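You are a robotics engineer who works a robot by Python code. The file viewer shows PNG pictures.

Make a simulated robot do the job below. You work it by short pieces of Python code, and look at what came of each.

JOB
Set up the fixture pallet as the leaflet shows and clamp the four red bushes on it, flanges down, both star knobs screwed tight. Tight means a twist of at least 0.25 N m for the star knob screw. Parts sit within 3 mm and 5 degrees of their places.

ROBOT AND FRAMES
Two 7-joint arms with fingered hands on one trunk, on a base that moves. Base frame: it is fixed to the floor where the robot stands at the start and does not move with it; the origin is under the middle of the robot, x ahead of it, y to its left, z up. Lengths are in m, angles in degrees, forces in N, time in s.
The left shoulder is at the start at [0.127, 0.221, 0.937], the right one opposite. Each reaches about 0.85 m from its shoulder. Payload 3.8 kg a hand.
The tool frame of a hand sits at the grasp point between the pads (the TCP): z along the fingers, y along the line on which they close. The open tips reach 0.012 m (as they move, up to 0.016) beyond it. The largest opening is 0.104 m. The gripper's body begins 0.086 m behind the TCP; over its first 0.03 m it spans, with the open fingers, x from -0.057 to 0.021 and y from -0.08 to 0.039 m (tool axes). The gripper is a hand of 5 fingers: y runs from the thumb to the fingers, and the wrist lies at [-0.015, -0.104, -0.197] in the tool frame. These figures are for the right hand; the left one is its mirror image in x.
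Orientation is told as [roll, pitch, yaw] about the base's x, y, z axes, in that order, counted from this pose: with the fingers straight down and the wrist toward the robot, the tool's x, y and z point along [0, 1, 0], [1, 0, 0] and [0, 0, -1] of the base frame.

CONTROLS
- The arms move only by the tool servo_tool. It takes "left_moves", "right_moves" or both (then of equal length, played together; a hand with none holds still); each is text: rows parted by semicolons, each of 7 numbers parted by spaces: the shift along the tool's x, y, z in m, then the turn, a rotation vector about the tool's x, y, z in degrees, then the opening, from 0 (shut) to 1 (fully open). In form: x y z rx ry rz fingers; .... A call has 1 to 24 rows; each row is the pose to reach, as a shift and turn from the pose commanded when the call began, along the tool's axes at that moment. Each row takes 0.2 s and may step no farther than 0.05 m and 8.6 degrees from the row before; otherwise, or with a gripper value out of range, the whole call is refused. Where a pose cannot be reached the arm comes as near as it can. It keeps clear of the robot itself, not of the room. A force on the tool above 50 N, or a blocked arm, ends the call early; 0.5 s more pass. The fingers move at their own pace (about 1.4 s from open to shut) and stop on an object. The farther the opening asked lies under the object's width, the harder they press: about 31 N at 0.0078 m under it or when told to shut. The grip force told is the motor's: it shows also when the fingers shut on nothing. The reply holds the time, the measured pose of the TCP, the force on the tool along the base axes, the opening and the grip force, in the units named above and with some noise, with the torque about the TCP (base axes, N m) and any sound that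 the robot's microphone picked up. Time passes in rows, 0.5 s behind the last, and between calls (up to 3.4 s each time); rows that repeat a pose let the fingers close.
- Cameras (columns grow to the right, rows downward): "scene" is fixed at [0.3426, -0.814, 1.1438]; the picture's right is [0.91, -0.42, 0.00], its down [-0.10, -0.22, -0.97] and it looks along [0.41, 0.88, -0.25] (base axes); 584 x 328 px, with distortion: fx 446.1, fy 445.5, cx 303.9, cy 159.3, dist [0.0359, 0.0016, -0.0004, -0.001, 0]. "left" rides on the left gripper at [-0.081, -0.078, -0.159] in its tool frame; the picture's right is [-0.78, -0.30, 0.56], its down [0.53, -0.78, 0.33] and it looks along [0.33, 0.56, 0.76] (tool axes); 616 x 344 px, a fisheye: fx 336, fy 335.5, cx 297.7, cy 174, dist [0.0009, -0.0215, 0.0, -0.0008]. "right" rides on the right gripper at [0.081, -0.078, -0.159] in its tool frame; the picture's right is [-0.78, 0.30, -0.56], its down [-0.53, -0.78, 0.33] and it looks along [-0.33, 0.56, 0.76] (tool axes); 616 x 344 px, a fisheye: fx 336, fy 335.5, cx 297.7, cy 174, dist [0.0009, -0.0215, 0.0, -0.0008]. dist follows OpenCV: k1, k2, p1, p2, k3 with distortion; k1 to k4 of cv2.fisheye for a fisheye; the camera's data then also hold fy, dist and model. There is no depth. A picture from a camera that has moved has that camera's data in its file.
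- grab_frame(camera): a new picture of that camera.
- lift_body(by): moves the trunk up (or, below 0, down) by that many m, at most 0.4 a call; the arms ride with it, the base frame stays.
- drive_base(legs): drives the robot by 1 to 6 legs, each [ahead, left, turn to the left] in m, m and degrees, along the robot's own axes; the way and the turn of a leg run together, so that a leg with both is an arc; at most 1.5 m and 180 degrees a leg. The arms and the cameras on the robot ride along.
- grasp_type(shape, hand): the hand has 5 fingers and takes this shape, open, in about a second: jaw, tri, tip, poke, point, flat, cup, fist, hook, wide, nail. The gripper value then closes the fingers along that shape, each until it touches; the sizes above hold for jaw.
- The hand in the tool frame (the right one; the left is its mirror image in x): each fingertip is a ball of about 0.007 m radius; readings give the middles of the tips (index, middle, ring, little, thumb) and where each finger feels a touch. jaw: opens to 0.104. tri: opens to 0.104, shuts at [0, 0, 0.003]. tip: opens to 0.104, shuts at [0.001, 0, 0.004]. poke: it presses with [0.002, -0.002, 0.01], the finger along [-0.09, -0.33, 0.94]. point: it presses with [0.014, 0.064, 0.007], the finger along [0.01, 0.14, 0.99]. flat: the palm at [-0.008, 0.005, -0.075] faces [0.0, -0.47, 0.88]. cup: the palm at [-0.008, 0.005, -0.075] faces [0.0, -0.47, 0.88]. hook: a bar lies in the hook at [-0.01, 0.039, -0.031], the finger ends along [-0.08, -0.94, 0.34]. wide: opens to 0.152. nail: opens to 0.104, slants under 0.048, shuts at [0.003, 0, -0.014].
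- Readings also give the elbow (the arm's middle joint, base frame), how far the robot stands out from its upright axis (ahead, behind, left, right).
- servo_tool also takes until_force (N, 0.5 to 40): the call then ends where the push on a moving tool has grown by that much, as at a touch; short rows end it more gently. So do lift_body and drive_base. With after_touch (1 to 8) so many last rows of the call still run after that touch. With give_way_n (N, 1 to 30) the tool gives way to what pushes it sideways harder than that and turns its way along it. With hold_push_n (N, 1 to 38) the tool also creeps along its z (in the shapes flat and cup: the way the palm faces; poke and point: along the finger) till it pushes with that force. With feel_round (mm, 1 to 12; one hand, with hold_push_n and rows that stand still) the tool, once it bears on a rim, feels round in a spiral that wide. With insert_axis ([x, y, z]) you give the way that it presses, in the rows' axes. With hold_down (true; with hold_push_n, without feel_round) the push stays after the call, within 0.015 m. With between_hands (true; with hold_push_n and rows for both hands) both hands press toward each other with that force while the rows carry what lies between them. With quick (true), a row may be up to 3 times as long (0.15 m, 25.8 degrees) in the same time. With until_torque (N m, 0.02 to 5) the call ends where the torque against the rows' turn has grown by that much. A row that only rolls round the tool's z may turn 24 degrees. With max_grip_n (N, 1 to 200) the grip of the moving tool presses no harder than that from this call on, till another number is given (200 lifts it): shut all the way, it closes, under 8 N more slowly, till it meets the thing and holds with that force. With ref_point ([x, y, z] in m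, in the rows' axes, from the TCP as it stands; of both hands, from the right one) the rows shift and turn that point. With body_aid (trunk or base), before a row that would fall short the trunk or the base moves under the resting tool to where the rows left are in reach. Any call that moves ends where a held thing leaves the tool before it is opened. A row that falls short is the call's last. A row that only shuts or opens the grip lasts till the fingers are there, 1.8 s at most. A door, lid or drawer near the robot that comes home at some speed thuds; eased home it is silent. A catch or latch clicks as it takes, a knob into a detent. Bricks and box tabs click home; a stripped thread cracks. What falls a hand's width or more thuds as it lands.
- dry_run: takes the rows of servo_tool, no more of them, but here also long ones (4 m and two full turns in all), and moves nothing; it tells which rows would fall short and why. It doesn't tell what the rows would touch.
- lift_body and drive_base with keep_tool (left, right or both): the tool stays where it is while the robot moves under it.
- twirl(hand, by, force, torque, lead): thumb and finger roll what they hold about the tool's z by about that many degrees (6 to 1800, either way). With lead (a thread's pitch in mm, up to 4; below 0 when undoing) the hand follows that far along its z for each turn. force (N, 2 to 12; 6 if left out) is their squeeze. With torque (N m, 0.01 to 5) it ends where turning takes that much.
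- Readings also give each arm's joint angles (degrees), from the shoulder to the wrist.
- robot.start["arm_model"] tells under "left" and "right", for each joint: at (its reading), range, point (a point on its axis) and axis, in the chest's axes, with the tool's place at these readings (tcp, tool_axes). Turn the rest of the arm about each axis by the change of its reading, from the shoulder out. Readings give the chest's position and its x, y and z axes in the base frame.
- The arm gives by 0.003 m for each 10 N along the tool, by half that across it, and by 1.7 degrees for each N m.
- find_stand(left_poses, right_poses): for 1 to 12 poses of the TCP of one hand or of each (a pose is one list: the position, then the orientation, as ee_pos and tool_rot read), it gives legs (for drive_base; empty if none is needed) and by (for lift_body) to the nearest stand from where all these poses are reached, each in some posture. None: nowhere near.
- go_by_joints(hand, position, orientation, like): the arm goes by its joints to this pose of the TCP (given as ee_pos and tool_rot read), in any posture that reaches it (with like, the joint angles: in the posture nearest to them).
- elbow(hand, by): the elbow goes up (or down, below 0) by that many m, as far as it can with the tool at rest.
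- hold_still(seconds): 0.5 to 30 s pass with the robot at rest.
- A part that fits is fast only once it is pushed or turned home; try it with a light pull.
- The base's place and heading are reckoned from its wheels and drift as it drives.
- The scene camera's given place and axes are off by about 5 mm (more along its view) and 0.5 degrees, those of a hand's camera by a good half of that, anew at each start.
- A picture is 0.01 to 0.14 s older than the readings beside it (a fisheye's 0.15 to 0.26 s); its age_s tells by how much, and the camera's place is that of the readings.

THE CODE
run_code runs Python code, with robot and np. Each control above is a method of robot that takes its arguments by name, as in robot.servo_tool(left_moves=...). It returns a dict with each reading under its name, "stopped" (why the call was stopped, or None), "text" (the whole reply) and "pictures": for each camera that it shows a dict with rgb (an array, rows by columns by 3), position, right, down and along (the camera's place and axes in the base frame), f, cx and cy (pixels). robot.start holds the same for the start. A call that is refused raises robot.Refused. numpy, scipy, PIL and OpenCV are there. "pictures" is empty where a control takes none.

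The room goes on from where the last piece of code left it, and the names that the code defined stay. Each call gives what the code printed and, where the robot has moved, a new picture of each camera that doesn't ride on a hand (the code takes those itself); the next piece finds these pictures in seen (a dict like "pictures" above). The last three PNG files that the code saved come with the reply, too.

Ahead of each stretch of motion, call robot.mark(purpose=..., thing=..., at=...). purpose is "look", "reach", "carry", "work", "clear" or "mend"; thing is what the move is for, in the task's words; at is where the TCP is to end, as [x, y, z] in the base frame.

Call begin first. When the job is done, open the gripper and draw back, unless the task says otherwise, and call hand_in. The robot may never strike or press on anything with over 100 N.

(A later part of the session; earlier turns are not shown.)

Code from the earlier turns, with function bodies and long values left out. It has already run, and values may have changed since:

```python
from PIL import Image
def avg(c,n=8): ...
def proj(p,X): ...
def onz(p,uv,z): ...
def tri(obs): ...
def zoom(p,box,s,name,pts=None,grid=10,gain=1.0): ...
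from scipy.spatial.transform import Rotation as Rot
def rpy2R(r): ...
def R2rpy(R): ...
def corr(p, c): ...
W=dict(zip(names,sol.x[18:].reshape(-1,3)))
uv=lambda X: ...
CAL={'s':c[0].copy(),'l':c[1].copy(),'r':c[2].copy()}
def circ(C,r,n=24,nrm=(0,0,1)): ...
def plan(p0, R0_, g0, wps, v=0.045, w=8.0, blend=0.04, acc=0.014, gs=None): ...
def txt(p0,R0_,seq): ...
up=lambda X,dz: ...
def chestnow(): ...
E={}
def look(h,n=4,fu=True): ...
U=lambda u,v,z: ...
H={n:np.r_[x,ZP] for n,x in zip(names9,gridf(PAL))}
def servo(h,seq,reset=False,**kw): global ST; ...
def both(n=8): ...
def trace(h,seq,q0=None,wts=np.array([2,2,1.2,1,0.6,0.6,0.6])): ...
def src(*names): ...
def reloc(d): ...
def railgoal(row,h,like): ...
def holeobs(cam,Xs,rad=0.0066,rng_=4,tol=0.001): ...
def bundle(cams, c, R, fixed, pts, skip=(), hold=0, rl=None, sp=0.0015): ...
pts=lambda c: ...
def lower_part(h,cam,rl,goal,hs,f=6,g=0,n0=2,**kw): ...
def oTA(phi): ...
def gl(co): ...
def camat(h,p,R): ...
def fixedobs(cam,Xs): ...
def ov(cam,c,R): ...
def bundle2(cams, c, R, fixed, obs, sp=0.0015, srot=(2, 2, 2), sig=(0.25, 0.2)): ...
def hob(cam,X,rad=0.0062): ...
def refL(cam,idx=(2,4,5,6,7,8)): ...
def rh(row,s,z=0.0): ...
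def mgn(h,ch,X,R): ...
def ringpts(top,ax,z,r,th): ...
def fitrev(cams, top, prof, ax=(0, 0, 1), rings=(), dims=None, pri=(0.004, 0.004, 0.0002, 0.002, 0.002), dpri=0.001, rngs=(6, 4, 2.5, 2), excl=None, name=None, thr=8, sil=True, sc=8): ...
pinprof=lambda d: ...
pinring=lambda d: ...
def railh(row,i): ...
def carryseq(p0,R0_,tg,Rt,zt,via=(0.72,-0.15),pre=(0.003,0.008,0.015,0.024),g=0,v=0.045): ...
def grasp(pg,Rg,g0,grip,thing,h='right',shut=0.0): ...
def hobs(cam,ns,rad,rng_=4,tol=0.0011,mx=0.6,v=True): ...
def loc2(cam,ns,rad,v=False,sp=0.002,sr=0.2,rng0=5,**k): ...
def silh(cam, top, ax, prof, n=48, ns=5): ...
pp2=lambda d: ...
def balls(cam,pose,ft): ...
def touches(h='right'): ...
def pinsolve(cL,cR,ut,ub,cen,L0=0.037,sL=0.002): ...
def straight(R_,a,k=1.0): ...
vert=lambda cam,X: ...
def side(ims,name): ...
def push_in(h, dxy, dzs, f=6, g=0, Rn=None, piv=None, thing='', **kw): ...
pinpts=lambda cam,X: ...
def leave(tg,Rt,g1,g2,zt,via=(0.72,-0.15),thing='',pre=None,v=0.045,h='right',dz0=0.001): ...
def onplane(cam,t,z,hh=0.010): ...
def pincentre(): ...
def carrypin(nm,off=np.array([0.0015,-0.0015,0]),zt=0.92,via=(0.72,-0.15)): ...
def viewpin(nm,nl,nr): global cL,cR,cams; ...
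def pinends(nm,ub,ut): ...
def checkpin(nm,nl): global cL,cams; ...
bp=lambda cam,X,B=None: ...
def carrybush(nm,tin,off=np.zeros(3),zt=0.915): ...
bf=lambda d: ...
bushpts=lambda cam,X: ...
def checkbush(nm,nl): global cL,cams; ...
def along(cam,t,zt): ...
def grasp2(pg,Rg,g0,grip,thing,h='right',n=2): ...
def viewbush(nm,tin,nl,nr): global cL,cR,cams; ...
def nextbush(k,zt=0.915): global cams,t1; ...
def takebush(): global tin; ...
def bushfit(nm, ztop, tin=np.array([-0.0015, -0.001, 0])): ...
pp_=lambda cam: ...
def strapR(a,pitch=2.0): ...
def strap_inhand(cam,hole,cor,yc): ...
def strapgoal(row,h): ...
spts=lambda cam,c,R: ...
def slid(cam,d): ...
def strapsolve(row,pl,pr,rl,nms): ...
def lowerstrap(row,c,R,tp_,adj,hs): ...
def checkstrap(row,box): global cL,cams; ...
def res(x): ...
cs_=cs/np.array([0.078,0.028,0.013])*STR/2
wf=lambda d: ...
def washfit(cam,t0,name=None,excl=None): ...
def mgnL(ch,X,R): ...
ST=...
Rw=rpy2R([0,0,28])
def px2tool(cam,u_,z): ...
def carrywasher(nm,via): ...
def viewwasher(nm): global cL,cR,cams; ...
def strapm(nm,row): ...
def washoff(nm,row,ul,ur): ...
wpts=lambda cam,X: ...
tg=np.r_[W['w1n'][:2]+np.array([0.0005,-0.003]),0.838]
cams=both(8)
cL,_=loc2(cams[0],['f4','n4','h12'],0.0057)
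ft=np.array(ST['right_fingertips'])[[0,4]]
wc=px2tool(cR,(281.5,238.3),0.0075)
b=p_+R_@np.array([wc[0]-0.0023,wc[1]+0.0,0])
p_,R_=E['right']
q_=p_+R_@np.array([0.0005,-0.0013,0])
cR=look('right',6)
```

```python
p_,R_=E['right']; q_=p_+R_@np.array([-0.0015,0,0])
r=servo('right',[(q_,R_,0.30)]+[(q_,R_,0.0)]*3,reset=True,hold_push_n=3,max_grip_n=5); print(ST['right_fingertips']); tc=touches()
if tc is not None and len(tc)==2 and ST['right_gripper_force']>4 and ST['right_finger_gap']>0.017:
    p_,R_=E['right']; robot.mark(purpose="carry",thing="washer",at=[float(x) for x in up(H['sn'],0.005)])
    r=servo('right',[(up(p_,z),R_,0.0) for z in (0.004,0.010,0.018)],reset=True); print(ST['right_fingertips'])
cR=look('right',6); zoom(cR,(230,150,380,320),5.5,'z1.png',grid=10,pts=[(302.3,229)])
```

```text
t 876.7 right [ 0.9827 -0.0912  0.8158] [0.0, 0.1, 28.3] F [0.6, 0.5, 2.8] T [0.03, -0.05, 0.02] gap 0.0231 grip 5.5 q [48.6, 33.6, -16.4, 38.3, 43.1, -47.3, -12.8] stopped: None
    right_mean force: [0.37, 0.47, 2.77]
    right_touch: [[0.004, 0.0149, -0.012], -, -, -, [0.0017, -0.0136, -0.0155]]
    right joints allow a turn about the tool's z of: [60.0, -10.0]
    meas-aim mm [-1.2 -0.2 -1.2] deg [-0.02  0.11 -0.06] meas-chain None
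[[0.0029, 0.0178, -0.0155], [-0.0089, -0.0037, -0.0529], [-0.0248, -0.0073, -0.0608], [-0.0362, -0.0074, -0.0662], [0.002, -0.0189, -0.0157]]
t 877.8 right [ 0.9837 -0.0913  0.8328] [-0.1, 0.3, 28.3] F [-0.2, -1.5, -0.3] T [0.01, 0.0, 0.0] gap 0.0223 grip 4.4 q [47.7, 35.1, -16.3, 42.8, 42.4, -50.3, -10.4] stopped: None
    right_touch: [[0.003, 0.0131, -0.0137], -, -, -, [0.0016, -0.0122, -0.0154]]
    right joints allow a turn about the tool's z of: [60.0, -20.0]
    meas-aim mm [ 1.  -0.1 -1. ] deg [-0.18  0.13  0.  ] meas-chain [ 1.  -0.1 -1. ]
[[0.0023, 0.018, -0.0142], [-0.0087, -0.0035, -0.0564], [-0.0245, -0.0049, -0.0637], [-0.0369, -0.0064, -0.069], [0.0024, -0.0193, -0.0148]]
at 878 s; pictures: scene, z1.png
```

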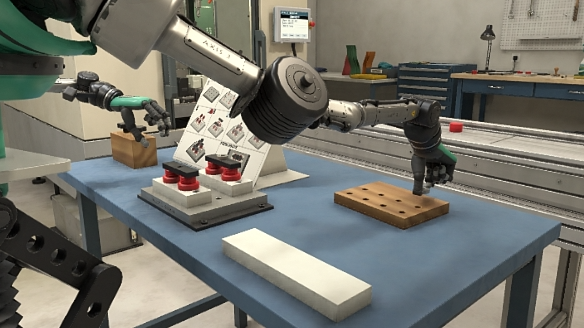

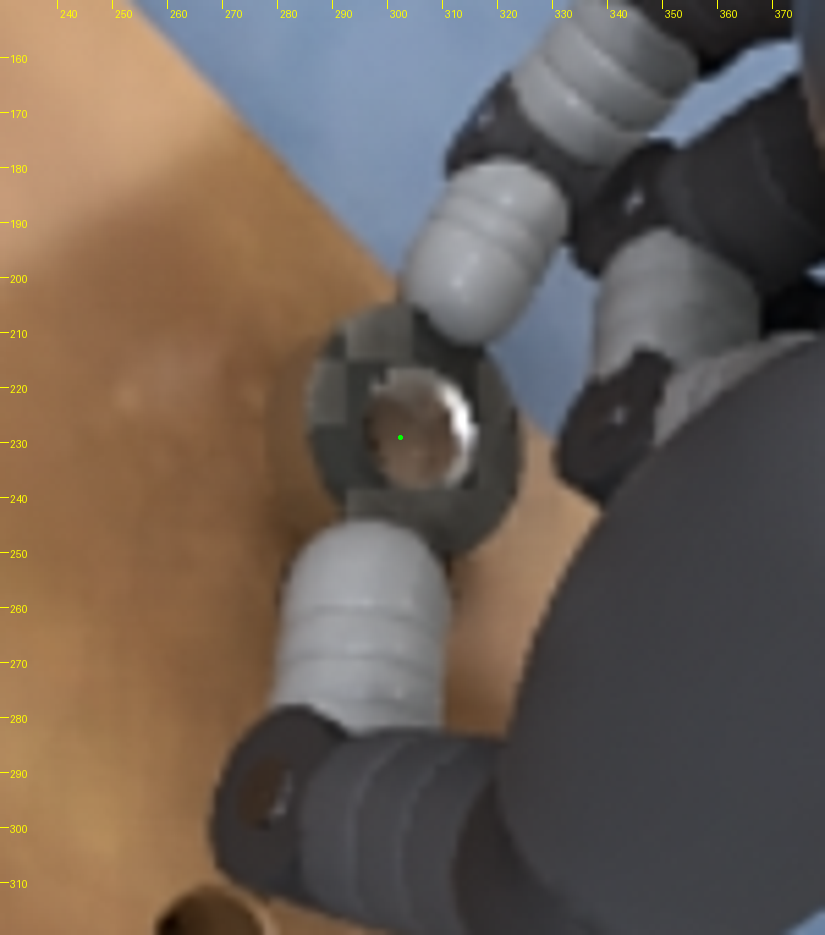

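```python
win=px2tool(cR,(305.3,228),-0.014); print(win)
if carrywasher('sn',(0.66,-0.19)):
    robot.hold_still(seconds=0.5)
    viewwasher('sn')
```

```text
[ 0.002   0.0009 -0.014 ]
20 every row is in reach
t 882.2 right [0.5103 0.134  0.891 ] [-0.1, 0.1, 28.2] F [0.6, 0.4, 0.1] T [-0.03, 0.01, 0.0] gap 0.0222 grip 4.5 q [19.6, 17.7, -51.0, 124.0, -8.4, -101.1, 57.7] stopped: None
    right_touch: [[0.0035, 0.0128, -0.0141], -, -, -, [0.002, -0.0139, -0.0155]]
    right joints allow a turn about the tool's z of: [40.0, -260.0]
    meas-aim mm [-0.5 -1.5 -0.8] deg [-0.14  0.04  0.2 ] meas-chain [ 0.3 -1.4 -1.9]
[[0.0027, 0.018, -0.0136], [-0.0087, -0.0035, -0.0564], [-0.0245, -0.0049, -0.0637], [-0.0369, -0.0064, -0.069], [0.0024, -0.0193, -0.0148]]
pnp: tool shift mm [-0.7  2.6 -0.3] rms px 0.38
pnp: tool shift mm [-0.1  2.1 -0.8] rms px 0.34
pnp: tool shift mm [ 0.2  2.2 -0.3] rms px 0.39
   f4 [ 0.6 -0.5] 6.2 0.19 40 
   h12 [-0.3  0.1] 6.5 0.26 40 
   n4 [0.  0.2] 6.4 0.14 40 
pnp: tool shift mm [ 0.3  2.3 -0.3] rms px 0.35
at 883 s; pictures: scene, z0.png, b.png
```

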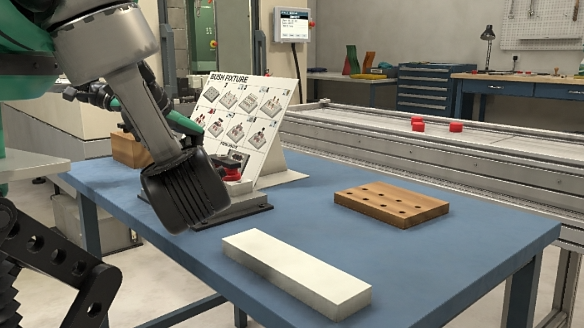

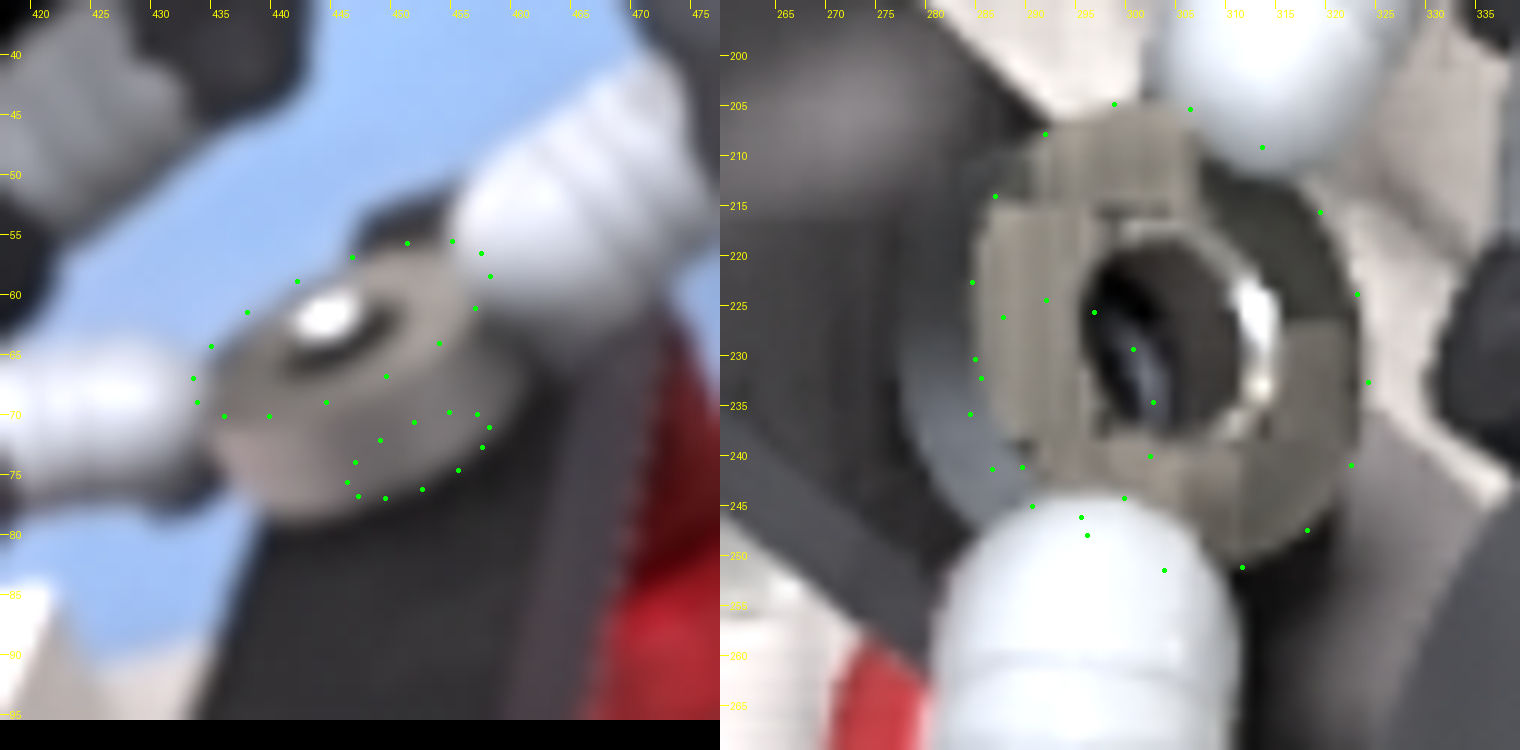

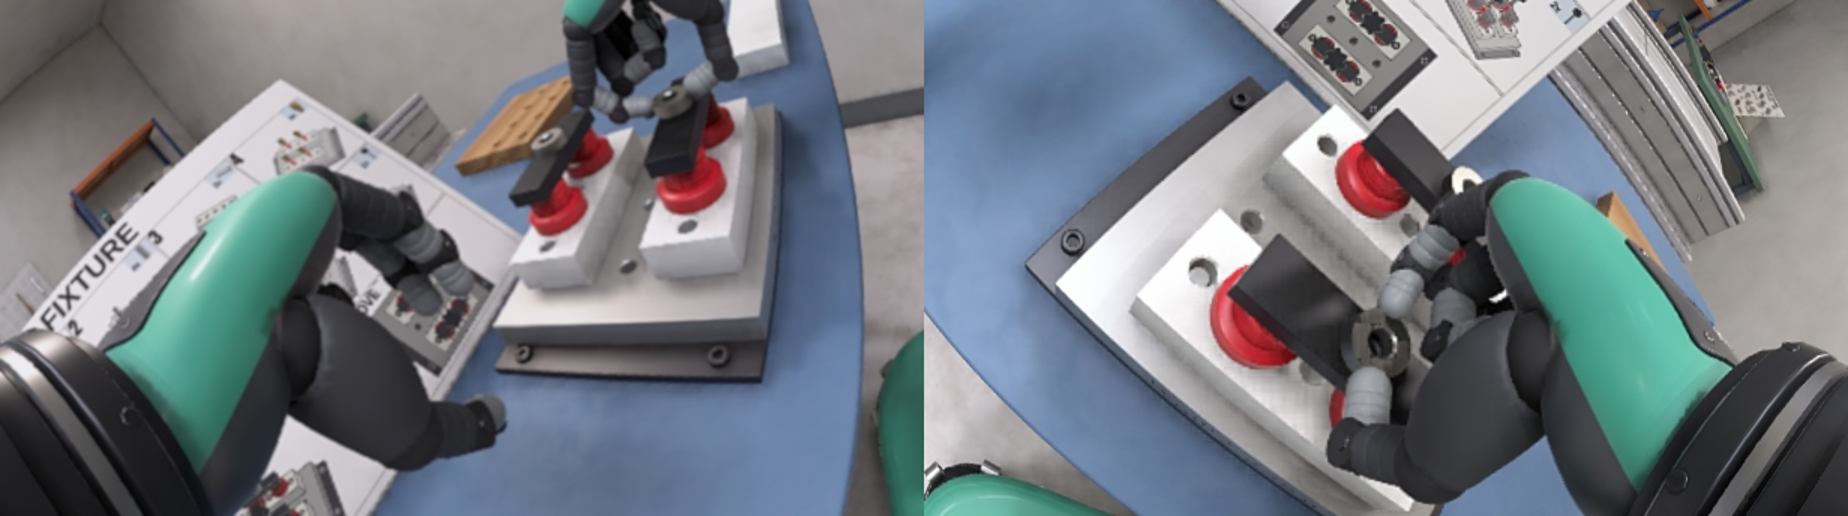

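```python
washoff('sn',0,(445.2,63.0),(304.8,227.5))
c,R=strapm('sn',0); print(R.round(3), uv(H['sn']))
side([zoom(cL,(420,40,490,125),9,'z0.png',pts=spts(cL,c,R),grid=5,gain=2.0),zoom(cR,(195,145,345,275),6,'z0.png',pts=spts(cR,c,R),grid=10,gain=2.0)],'z0.png')
```

```text
stereo [ 2.1 -0.8 13. ] [[0.3, 0.0], [0.3, -0.4]] on plane [-0.5 -4.6  6.7]
[[-0.287 -0.958  0.   ]
 [ 0.958 -0.287  0.   ]
 [ 0.     0.     1.   ]] [ 0.5285 -0.0194  0.8921]
at 883 s; pictures: z0.png
```

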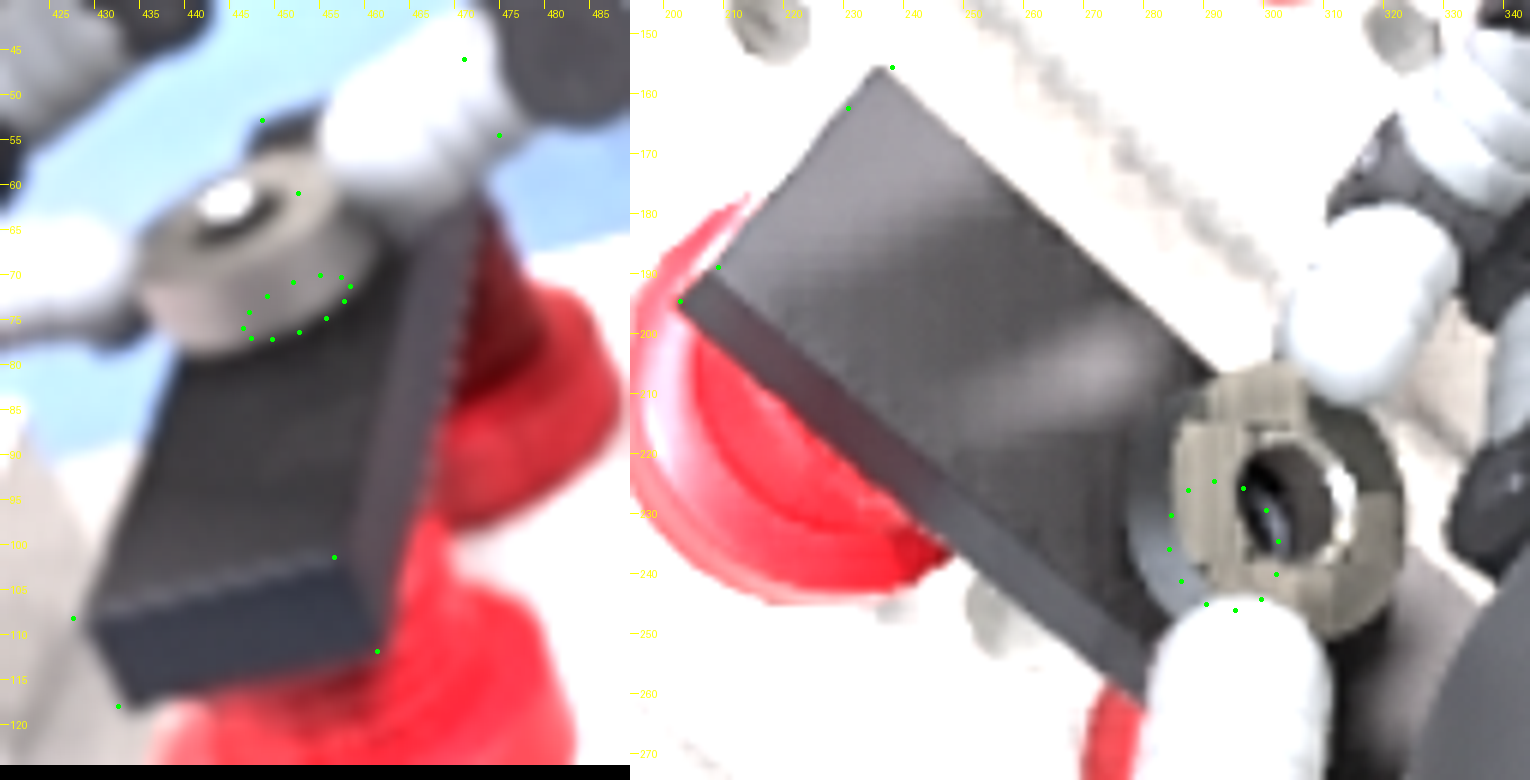

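```python
print((cs_*1000).round(1))
for ul,ur in [((429.3,107.3),(235.8,155.5)),((458.3,101.3),(208.6,189.3))]:
    X,e=tri([(cL,np.array(ul)),(cR,np.array(ur))]); print((R.T@(X-H['sn'])*1000).round(1),e,(R.T@(onz(cR,np.array(ur),H['sn'][2])[0]-H['sn'])*1000).round(1),(R.T@(onz(cL,np.array(ul),H['sn'][2])[0]-H['sn'])*1000).round(1))
print((R.T@(H['n2']-H['sn'])*1000).round(1))
Rf=strapm('sf',1)[1]; print((Rf.T@(H['f2']-H['sf'])*1000).round(1))
```

```text
[[-53.  -13.8  -5.2]
 [-53.  -13.8   5.2]
 [-53.   13.8  -5.2]
 [-53.   13.8   5.2]
 [ 53.  -13.8  -5.2]
 [ 53.  -13.8   5.2]
 [ 53.   13.8  -5.2]
 [ 53.   13.8   5.2]]
[ 54.2 -11.5   1.3] [[-0.3, -0.1], [-0.3, 0.4]] [ 54.1 -12.7   0. ] [ 52.1 -12.3   0. ]
[53.1 14.7  0.1] [[-0.6, -0.1], [-0.5, 0.8]] [53.2 14.2  0. ] [53.3 15.2  0. ]
[  1.1   1.4 -40. ]
[  1.1   1.4 -40. ]
at 883 s; pictures: none, as the robot has not moved
```

```python
H['sn']=H['sn']+R@np.array([0.0006,0.0008,0])
d=R@np.array([-0.0015,0.0016,0])
r=push_in('right',d,(0.0015,0.0035,0.005,0.006,0.007),f=2.5,thing='washer')
viewwasher('sn')
```

```text
t 884.4 right [0.5095 0.1329 0.8867] [0.1, 0.0, 28.0] F [0.1, -0.2, 2.3] T [0.0, -0.01, 0.01] gap 0.0226 grip 4.9 q [18.9, 18.0, -51.2, 123.9, -9.0, -100.3, 58.3] stopped: stopped in row 5 (right hand): the force on the tool changed by as much as was asked; the commanded pose now lies on the row's line, as far along as the tool got
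    right_touch: [[0.003, 0.0134, -0.012], -, -, -, [0.0019, -0.0122, -0.0149]]
    right joints allow a turn about the tool's z of: [40.0, -260.0]
    stopped in row 5 (right hand): the force on the tool changed by as much as was asked; the commanded pose now lies on the row's line, as far along as the tool got
    meas-aim mm [ 0.1 -0.3  2.3] deg [-0.25  0.21  0.15] meas-chain None
went down mm 4.695376504265769
pnp: tool shift mm [-0.1  2.1 -0.5] rms px 0.16
pnp: tool shift mm [-1.4  3.3  0.3] rms px 0.44
pnp: tool shift mm [ 0.7  4.3 -1.3] rms px 0.2
   f4 [ 0.2 -0.2] 6.2 0.19 40 
   h12 [-0.3  0. ] 6.6 0.31 40 
   n4 [0.  0.1] 6.5 0.2 40 
pnp: tool shift mm [ 0.6  4.2 -1.2] rms px 0.21
at 884 s; pictures: scene, z0.png, b.png
```

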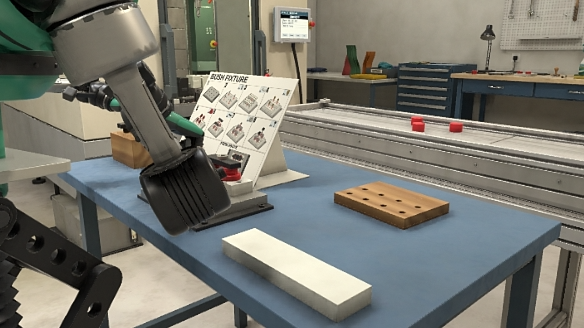

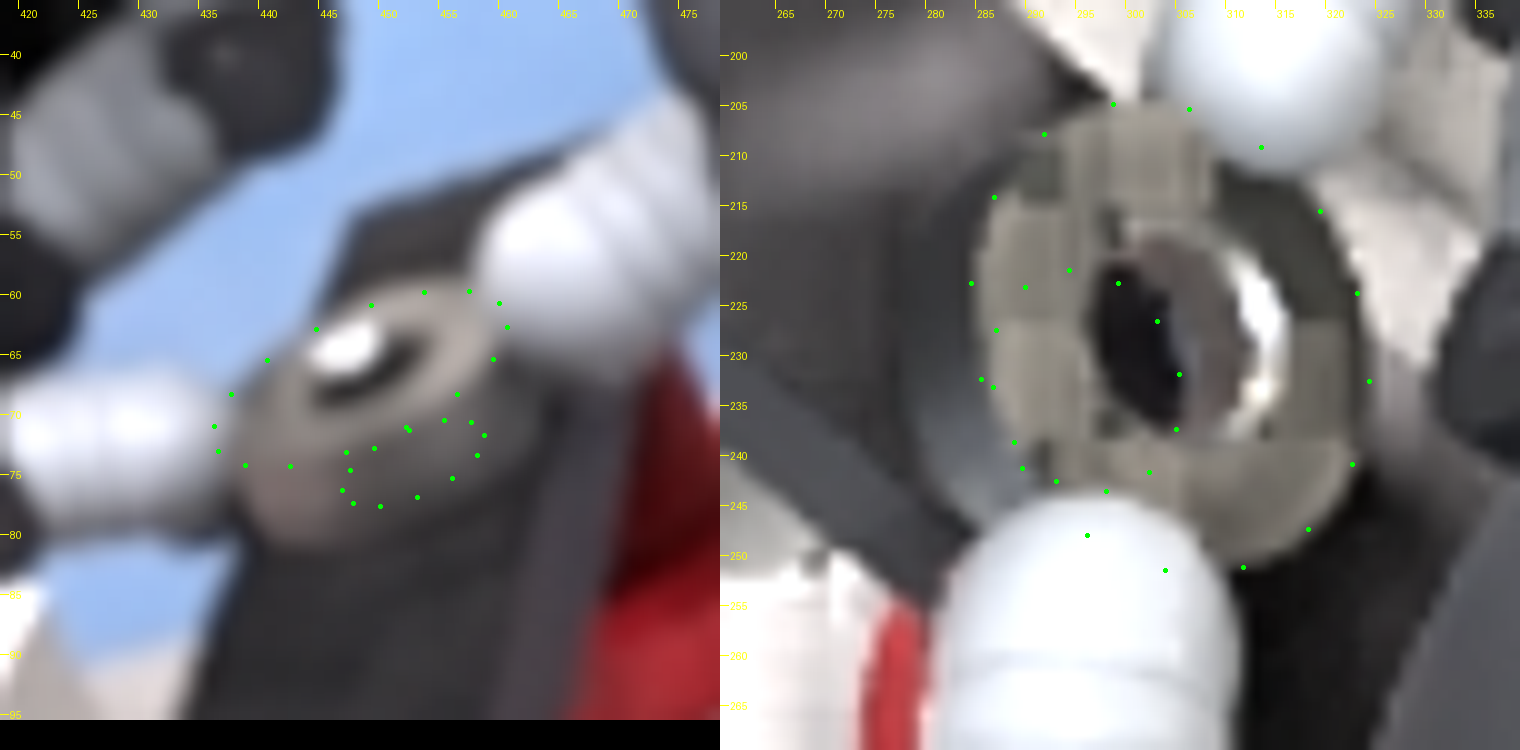

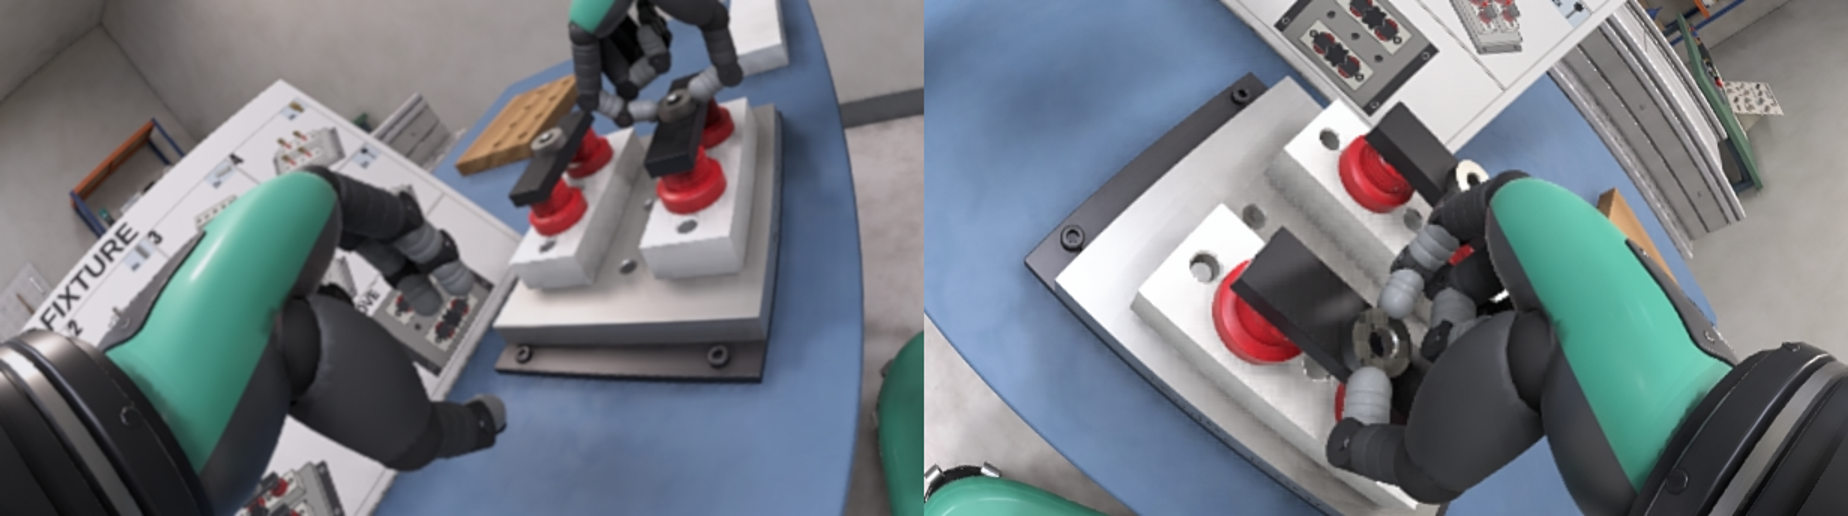

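```python
washoff('sn',0,(448.6,66.3),(306.0,227.8))
print(E['right'][0],E['left'][0]); 
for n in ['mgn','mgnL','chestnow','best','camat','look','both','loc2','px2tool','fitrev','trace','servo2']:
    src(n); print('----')
```

```text
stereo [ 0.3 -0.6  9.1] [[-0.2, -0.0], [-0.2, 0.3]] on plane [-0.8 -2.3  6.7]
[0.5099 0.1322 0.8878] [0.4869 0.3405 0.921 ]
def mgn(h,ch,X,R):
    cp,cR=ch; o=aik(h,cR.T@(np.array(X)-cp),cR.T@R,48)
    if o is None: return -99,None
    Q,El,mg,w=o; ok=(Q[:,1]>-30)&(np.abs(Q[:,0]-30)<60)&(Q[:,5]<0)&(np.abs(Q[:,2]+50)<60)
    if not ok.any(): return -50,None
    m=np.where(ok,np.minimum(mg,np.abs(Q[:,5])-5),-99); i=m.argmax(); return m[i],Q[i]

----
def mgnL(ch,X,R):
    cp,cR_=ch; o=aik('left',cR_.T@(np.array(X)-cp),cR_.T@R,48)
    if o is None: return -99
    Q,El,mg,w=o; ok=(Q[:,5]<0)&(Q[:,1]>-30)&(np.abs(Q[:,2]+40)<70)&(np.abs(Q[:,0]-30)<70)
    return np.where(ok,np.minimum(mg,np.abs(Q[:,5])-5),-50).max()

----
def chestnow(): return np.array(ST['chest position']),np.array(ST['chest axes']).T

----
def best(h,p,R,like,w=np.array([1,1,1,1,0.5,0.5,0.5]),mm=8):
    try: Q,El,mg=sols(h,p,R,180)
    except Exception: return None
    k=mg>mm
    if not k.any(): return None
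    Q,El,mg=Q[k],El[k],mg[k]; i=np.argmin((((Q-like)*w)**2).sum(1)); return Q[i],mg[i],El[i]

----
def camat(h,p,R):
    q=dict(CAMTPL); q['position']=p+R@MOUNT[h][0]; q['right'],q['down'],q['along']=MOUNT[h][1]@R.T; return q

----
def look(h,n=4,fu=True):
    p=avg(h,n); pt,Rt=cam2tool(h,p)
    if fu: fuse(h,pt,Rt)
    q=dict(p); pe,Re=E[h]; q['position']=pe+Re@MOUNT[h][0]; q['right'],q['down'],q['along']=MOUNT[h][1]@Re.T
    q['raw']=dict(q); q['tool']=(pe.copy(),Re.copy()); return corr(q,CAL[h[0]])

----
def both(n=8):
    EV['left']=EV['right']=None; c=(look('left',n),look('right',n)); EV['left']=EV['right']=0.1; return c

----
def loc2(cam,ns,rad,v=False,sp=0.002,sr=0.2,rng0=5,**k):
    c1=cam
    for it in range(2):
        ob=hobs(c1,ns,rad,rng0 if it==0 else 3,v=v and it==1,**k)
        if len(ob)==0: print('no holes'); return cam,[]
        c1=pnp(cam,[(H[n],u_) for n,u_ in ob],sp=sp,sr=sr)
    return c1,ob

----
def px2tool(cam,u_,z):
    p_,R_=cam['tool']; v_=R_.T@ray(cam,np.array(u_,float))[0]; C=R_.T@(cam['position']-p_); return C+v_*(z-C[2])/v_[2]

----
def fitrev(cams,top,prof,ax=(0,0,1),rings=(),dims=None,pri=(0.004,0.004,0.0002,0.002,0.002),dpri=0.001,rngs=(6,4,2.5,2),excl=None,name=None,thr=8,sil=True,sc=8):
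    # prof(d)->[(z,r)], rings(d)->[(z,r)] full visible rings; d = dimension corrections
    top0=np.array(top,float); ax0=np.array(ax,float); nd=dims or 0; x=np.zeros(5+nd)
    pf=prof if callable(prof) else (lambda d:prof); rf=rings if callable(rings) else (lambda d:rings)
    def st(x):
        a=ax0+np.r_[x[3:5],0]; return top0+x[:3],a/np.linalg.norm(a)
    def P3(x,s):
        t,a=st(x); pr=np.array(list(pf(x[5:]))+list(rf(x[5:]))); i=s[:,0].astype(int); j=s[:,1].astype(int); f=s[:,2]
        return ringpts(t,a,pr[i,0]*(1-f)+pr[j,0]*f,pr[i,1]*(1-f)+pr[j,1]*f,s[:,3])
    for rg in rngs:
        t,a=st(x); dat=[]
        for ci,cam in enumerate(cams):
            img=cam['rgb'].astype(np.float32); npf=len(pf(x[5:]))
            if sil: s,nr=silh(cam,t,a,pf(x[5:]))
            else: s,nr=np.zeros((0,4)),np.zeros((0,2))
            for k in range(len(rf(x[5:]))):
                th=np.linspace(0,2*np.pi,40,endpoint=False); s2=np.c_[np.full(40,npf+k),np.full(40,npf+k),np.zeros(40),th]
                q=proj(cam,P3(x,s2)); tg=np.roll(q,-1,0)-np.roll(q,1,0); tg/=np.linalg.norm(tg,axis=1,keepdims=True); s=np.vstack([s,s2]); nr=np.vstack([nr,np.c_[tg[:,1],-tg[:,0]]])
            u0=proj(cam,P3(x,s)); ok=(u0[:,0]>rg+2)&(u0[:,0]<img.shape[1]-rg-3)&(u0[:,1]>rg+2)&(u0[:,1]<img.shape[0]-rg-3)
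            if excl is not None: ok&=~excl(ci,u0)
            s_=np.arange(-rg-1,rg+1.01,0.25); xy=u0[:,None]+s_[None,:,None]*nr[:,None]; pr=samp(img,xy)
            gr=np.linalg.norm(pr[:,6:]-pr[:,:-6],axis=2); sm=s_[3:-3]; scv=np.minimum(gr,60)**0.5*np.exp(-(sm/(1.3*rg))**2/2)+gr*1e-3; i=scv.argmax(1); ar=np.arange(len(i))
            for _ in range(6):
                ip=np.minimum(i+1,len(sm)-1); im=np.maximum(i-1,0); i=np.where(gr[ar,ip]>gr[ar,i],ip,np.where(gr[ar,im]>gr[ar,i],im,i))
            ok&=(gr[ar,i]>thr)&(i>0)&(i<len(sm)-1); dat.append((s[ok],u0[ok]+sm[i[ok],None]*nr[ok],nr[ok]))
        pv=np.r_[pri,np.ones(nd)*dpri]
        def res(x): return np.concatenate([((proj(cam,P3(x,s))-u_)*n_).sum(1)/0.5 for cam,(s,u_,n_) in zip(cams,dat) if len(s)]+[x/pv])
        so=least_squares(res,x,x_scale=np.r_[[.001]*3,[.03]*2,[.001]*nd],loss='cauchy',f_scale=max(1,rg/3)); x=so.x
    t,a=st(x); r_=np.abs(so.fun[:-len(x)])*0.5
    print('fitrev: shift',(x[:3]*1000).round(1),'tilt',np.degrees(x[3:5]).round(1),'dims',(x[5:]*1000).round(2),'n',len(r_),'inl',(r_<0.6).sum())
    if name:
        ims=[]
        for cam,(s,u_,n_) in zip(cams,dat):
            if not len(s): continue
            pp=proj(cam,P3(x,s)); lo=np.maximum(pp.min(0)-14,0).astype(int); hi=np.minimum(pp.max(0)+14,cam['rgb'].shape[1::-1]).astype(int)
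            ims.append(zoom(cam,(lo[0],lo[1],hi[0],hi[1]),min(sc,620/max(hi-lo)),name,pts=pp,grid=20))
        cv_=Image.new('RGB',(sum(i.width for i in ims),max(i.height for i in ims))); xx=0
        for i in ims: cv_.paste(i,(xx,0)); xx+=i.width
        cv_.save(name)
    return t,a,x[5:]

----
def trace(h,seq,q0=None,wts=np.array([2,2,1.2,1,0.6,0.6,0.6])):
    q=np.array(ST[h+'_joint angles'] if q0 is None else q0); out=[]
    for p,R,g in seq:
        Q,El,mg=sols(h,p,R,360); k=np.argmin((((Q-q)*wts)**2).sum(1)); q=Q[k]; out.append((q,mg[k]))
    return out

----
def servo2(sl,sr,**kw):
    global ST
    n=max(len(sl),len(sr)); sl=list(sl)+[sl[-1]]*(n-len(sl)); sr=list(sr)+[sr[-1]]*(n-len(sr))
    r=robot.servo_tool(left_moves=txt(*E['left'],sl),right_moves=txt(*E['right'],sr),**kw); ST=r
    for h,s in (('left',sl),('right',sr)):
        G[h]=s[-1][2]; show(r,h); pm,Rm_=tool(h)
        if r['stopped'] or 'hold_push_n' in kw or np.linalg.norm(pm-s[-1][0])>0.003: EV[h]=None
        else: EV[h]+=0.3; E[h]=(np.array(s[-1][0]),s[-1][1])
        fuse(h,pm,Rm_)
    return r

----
at 884 s; pictures: none, as the robot has not moved
```

```python
ch=chestnow()
for (u_,v_,z_) in [(0.57,-0.20,0.92),(0.60,-0.20,0.92),(0.62,-0.18,0.91),(0.64,-0.20,0.91),(0.60,-0.17,0.90)]:
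  for rpy_ in [(4,-30,69),(4,-40,75),(0,-30,85),(0,-45,90),(10,-45,70)]:
    p=U(u_,v_,z_); Rr=rpy2R(rpy_) if False else None
    try: Rr=rpy2R(*rpy_)
    except TypeError: Rr=rpy2R(rpy_)
    m,q=mgn('right',ch,p,Rr); cam=camat('right',p,Rr)
    print((u_,v_,z_),rpy_,round(float(m)),None if q is None else q.round(),uv(cam['position']).round(3),proj(cam,np.array([up(H['sn'],0.008),up(H['sf'],0.008),up(H['sn'],0.1),up(H['sf'],0.1)])).round().tolist())
```

```text
(0.57, -0.2, 0.92) (4, -30, 69) 10 [-23. 108. -24. 134. -77. -29. 154.] [ 0.423 -0.274  1.024] [[145.0, 80.0], [236.0, 106.0], [197.0, -15.0], [287.0, 33.0]]
(0.57, -0.2, 0.92) (4, -40, 75) -1 [ -21.  100.  -28.  127. -107.  -34.  173.] [ 0.423 -0.303  0.996] [[150.0, 104.0], [236.0, 139.0], [203.0, 17.0], [284.0, 68.0]]
(0.57, -0.2, 0.92) (0, -30, 85) 9 [  19.   96.  -57.  128. -143.  -14. -155.] [ 0.439 -0.306  1.019] [[188.0, 82.0], [273.0, 125.0], [246.0, 2.0], [328.0, 60.0]]
(0.57, -0.2, 0.92) (0, -45, 90) 11 [ -29.   93.  -16.  118. -141.  -38. -161.] [ 0.443 -0.336  0.978] [[178.0, 123.0], [258.0, 169.0], [233.0, 46.0], [308.0, 103.0]]
(0.57, -0.2, 0.92) (10, -45, 70) -6 [   7.   93.  -56.  124. -117.  -36. -178.] [ 0.422 -0.309  0.986] [[138.0, 125.0], [226.0, 155.0], [184.0, 34.0], [267.0, 80.0]]
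(0.6, -0.2, 0.92) (4, -30, 69) 14 [-21. 101. -20. 130. -80. -20. 156.] [ 0.453 -0.274  1.024] [[114.0, 71.0], [213.0, 100.0], [165.0, -29.0], [265.0, 21.0]]
(0.6, -0.2, 0.92) (4, -40, 75) -4 [ -17.   94.  -26.  123. -117.  -27. -176.] [ 0.453 -0.303  0.996] [[122.0, 93.0], [214.0, 131.0], [175.0, 0.0], [264.0, 55.0]]
(0.6, -0.2, 0.92) (0, -30, 85) 11 [ -27.  102.  -12.  123. -130.  -19. -161.] [ 0.469 -0.306  1.019] [[161.0, 69.0], [251.0, 114.0], [218.0, -16.0], [308.0, 45.0]]
(0.6, -0.2, 0.92) (0, -45, 90) 31 [-25.  48.   9. 113. 132. -43. -92.] [ 0.473 -0.336  0.978] [[153.0, 109.0], [237.0, 157.0], [208.0, 28.0], [288.0, 88.0]]
(0.6, -0.2, 0.92) (10, -45, 70) -50 None [ 0.452 -0.309  0.986] [[110.0, 115.0], [203.0, 147.0], [156.0, 20.0], [246.0, 68.0]]
(0.62, -0.18, 0.91) (4, -30, 69) 19 [-23.  46.   5. 125.  73. -30. -29.] [ 0.473 -0.254  1.014] [[97.0, 67.0], [208.0, 98.0], [154.0, -46.0], [265.0, 11.0]]
(0.62, -0.18, 0.91) (4, -40, 75) 26 [-23.  40.   7. 118. 104. -32. -66.] [ 0.473 -0.283  0.986] [[108.0, 83.0], [210.0, 125.0], [167.0, -19.0], [265.0, 42.0]]
(0.62, -0.18, 0.91) (0, -30, 85) 26 [-17.  55.   2. 118. 100. -34. -56.] [ 0.489 -0.286  1.009] [[145.0, 60.0], [245.0, 109.0], [208.0, -35.0], [307.0, 33.0]]
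(0.62, -0.18, 0.91) (0, -45, 90) 35 [-17.  42.   5. 109. 123. -45. -87.] [ 0.493 -0.316  0.968] [[140.0, 95.0], [232.0, 149.0], [201.0, 7.0], [288.0, 73.0]]
(0.62, -0.18, 0.91) (10, -45, 70) 29 [-23.  33.   9. 115. 112. -36. -73.] [ 0.472 -0.289  0.976] [[96.0, 106.0], [199.0, 141.0], [147.0, 0.0], [246.0, 55.0]]
(0.64, -0.2, 0.91) (4, -30, 69) 23 [-22.  47.   7. 121.  81. -31. -36.] [ 0.493 -0.274  1.014] [[74.0, 50.0], [183.0, 81.0], [126.0, -60.0], [238.0, -7.0]]
(0.64, -0.2, 0.91) (4, -40, 75) 30 [-21.  41.   9. 114. 109. -35. -69.] [ 0.493 -0.303  0.986] [[87.0, 67.0], [187.0, 109.0], [143.0, -32.0], [240.0, 26.0]]
(0.64, -0.2, 0.91) (0, -30, 85) 30 [-16.  56.   2. 114. 107. -36. -61.] [ 0.509 -0.306  1.009] [[128.0, 41.0], [224.0, 90.0], [186.0, -50.0], [284.0, 14.0]]
(0.64, -0.2, 0.91) (0, -45, 90) 40 [-13.  38.   9. 104. 119. -53. -84.] [ 0.513 -0.336  0.968] [[123.0, 79.0], [212.0, 132.0], [181.0, -5.0], [266.0, 58.0]]
(0.64, -0.2, 0.91) (10, -45, 70) 29 [-22.  41.   8. 111. 124. -34. -80.] [ 0.492 -0.309  0.976] [[74.0, 91.0], [175.0, 127.0], [122.0, -10.0], [220.0, 41.0]]
(0.6, -0.17, 0.9) (4, -30, 69) 17 [-26.  45.   4. 127.  68. -27. -27.] [ 0.453 -0.244  1.004] [[127.0, 68.0], [235.0, 100.0], [189.0, -45.0], [294.0, 15.0]]
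(0.6, -0.17, 0.9) (4, -40, 75) 23 [-26.  39.   6. 121. 103. -30. -68.] [ 0.453 -0.273  0.976] [[136.0, 86.0], [235.0, 129.0], [198.0, -16.0], [291.0, 47.0]]
(0.6, -0.17, 0.9) (0, -30, 85) 23 [-20.  53.   1. 121.  97. -31. -55.] [ 0.469 -0.276  0.999] [[172.0, 65.0], [270.0, 116.0], [239.0, -30.0], [334.0, 40.0]]
(0.6, -0.17, 0.9) (0, -45, 90) 33 [-20.  47.   1. 111. 131. -39. -93.] [ 0.473 -0.306  0.958] [[165.0, 99.0], [256.0, 154.0], [228.0, 12.0], [313.0, 79.0]]
(0.6, -0.17, 0.9) (10, -45, 70) 27 [-26.  32.   8. 117. 112. -34. -76.] [ 0.452 -0.279  0.966] [[124.0, 106.0], [224.0, 142.0], [178.0, 1.0], [272.0, 57.0]]
at 884 s; pictures: none, as the robot has not moved
```

```python
try: rpy2R(0,0,0); RP=lambda a,b,c: rpy2R(a,b,c)
except TypeError: RP=lambda a,b,c: rpy2R((a,b,c))
p0,R0_=E['right']; tg=U(0.61,-0.19,0.91); Rt=RP(4,-35,72)
pr=[(up(p0,0.0003),R0_,0.36),(up(p0,0.0006),R0_,0.36),(up(p0,0.005),R0_,0.36)]
wps=[(up(p0,0.045),R0_,0.36),(U(0.575,-0.13,0.94),Rot.from_matrix(R0_).as_matrix()@Rot.from_rotvec(0.6*Rot.from_matrix(R0_.T@Rt).as_rotvec()).as_matrix(),0.36),(tg,Rt,0.36)]
sq=pr+plan(*pr[-1],wps,v=0.04,blend=0.03); d=robot.dry_run(right_moves=txt(*E['right'],sq))['text']; print(len(sq),d[:600])
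for q,m in trace('right',sq)[::2]: print(q.round(),round(m))
```

```text
13 every row is in reach
right fingertips at the last pose, as now bent (base frame): [[0.638, 0.006, 0.933], [0.64, -0.036, 0.954], [0.654, -0.047, 0.958], [0.665, -0.054, 0.961], [0.63, -0.023, 0.912]]
Traceback (most recent call last):
  File "code465", line 7, in <module>
    for q,m in trace('right',sq)[::2]: print(q.round(),round(m))
               ~~~~~^^^^^^^^^^^^
  File "code227", line 4, in trace
    Q,El,mg=sols(h,p,R,360); k=np.argmin((((Q-q)*wts)**2).sum(1)); q=Q[k]; out.append((q,mg[k]))
                               ~~~~~~~~~^^^^^^^^^^^^^^^^^^^^^^^^^
ValueError: attempt to get argmin of an empty sequence
at 884 s; pictures: scene
```

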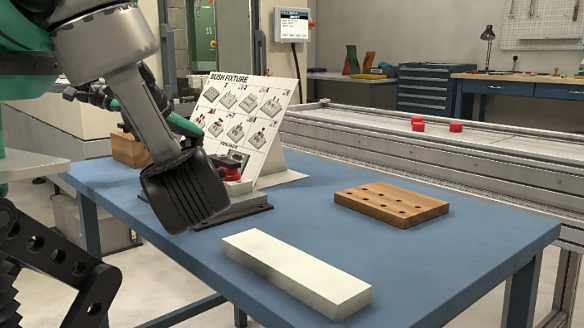

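```python
ch=chestnow()
for p,R_,g in sq:
    m,q=mgn('right',ch,p,R_); print(uv(p).round(3),np.round(R2rpy(R_)),round(float(m)),None if q is None else q.round())
print([j['range'] for j in robot.start['arm_model']['right']['joints']] if 'joints' in robot.start['arm_model']['right'] else robot.start['arm_model']['right'].keys())
```

```text
[ 0.526 -0.025  0.888] [ 0. -0. 28.] 20 [  81.   31. -106.  124.   32.  -89.  109.]
[ 0.526 -0.025  0.888] [ 0. -0. 28.] 20 [  81.   31. -106.  124.   32.  -89.  109.]
[ 0.526 -0.025  0.893] [ 0. -0. 28.] 19 [  82.   31. -106.  125.   33.  -89.  109.]
[ 0.526 -0.025  0.907] [ 0. -0. 28.] 18 [  84.   32. -105.  126.   35.  -90.  109.]
[ 0.529 -0.031  0.93 ] [ 0. -1. 29.] 15 [  88.   34. -105.  129.   38.  -90.  108.]
[ 0.539 -0.052  0.935] [ 3. -5. 35.] 9 [ -7.  -6. -28. 135. -25. -87.  17.]
[ 0.55  -0.077  0.936] [  4. -10.  41.] 4 [-11.  -3. -21. 140. -13. -79.   9.]
[ 0.562 -0.101  0.938] [  5. -15.  47.] 2 [-16.  -1. -11. 142.   2. -72.  -1.]
[ 0.573 -0.125  0.937] [  6. -20.  52.] 2 [-18.  -0.  -1. 142.  20. -66. -14.]
[ 0.585 -0.147  0.931] [  6. -25.  59.] 6 [-19.   1.   9. 138.  38. -63. -29.]
[ 0.597 -0.168  0.921] [  5. -30.  65.] 12 [-29.  59.   2. 132.  47. -18.   6.]
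[ 0.606 -0.183  0.914] [  5. -33.  70.] 17 [-28.  45.   8. 127.  82. -26. -39.]
[ 0.61 -0.19  0.91] [  4. -35.  72.] 20 [-28.  46.   9. 124.  94. -27. -52.]
dict_keys(['at', 'range', 'point', 'axis', 'slides', 'tcp', 'tool_axes'])
at 884 s; pictures: none, as the robot has not moved
```

```python
tg=U(0.625,-0.19,0.91); Rt=RP(2,-36,76)
wps=[(up(p0,0.042),R0_,0.36),(U(0.595,-0.10,0.935),R0_@Rot.from_rotvec(0.45*Rot.from_matrix(R0_.T@Rt).as_rotvec()).as_matrix(),0.36),(tg,Rt,0.36)]
sq=pr+plan(*pr[-1],wps,v=0.04,blend=0.03); d=robot.dry_run(right_moves=txt(*E['right'],sq))['text'].split('\n')[0]; print(len(sq),d,[round(float(mgn('right',ch,p,R_)[0])) for p,R_,g in sq])
if 'every row' in d:
    robot.mark(purpose="clear",thing="washer",at=[float(x) for x in tg]); r=servo('right',sq,reset=True)
    robot.hold_still(seconds=0.5)
    cams=both(10)
    Image.fromarray(np.hstack([c_['rgb'] for c_ in cams]).astype(np.uint8)).resize((1848,516)).save('b.png')
```

```text
14 every row is in reach [20, 20, 19, 18, 16, 11, 8, 7, 7, 9, 13, 18, 22, 25]
t 888.5 right [0.6529 0.0053 0.9097] [2.2, -35.6, 76.1] F [0.6, 0.2, -0.2] T [0.0, -0.02, -0.03] gap 0.0378 grip 0.2 q [-20.0, 78.8, -12.2, 119.6, 17.8, 10.2, 42.3] stopped: None
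    right joints allow a turn about the tool's z of: [110.0, -250.0]
    meas-aim mm [-0.3  2.  -0.3] deg [-0.35  0.25  0.22] meas-chain [-0.3  2.  -0.3]
at 889 s; pictures: scene, b.png
```

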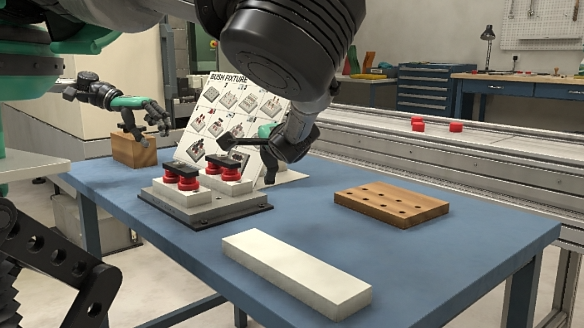

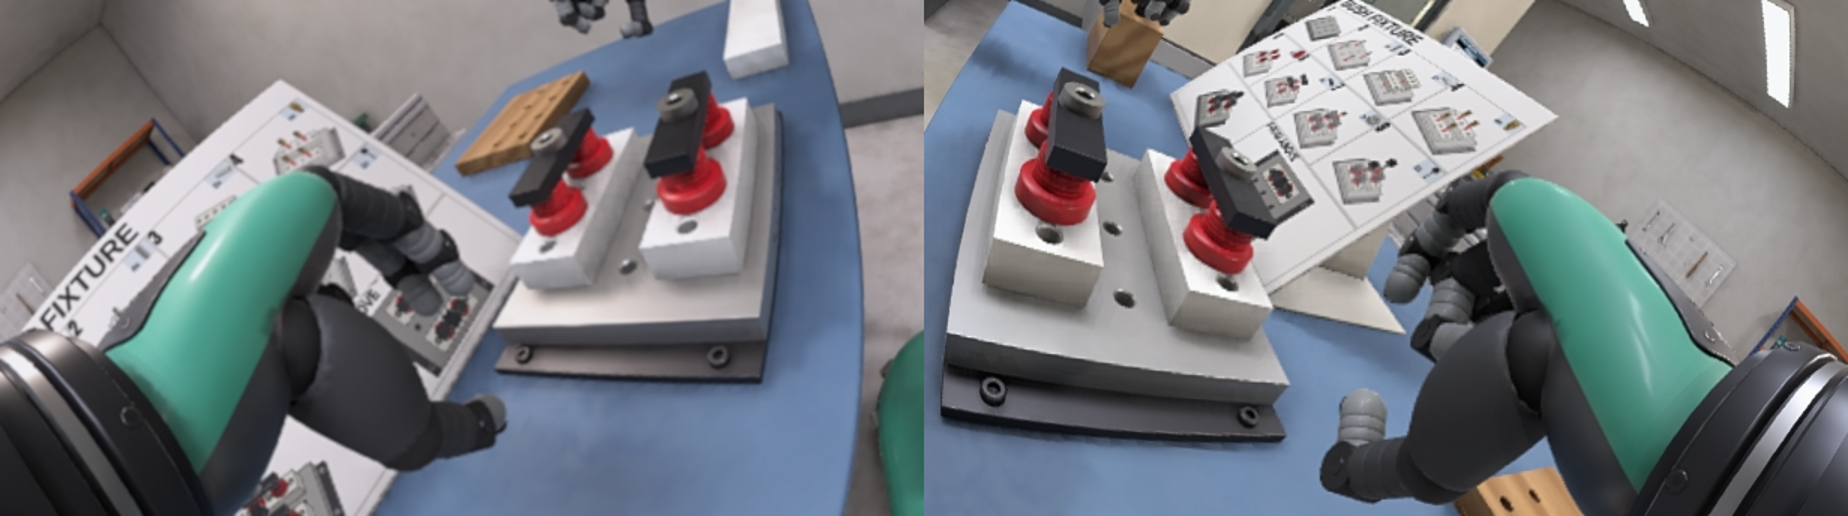

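```python
cL,_=loc2(cams[0],['f4','n4','h12'],0.0057,v=True); cR,_=loc2(cams[1],['f0','n0','h10','h11'],0.0057,v=True)
print([k for k in H])
ims=[]
for cam in (cL,cR):
    for nm in ('sn','sf'):
        u_=proj(cam,up(H[nm],0.004))[0].astype(int); ims.append(zoom(cam,(u_[0]-22,u_[1]-22,u_[0]+22,u_[1]+22),10,'z0.png',pts=np.vstack([proj(cam,circ(up(H[nm],z),0.013,20)) for z in (0,0.008)]+[proj(cam,circ(up(H[nm],0.008),0.0061,10))]),grid=5,gain=1.5))
side(ims,'z0.png')
cS=corr(avg('scene',12),CAL['s']); zoom(cS,(95,90,185,175),10,'z1.png',grid=10,gain=1.5)
```

```text
pnp: tool shift mm [-0.4  2.3 -0.4] rms px 0.3
   f4 [ 0.8 -0.9] 5.9 0.52 40 
   n4 [0.2 0.1] 5.8 0.31 40 
   h12 [-0.6  0.5] 5.6 0.33 40 
pnp: tool shift mm [-0.3  2.2 -0.5] rms px 0.33
pnp: tool shift mm [-0.9  2.4 -1.9] rms px 0.29
   f0 [0.  0.1] 6.0 0.56 40 
   n0 [-0.   0.6] 6.0 0.21 40 
   h10 [ 0.2 -0.5] 6.0 0.26 40 
   h11 [-0.4 -0.2] 6.5 0.38 40 
pnp: tool shift mm [-0.9  2.2 -2. ] rms px 0.3
['h00', 'h01', 'h02', 'h10', 'h11', 'h12', 'h20', 'h21', 'h22', 'n0', 'n1', 'n2', 'n3', 'n4', 'f0', 'f1', 'f2', 'f3', 'f4', 'sf', 'sn']
at 889 s; pictures: z0.png, z1.png
```

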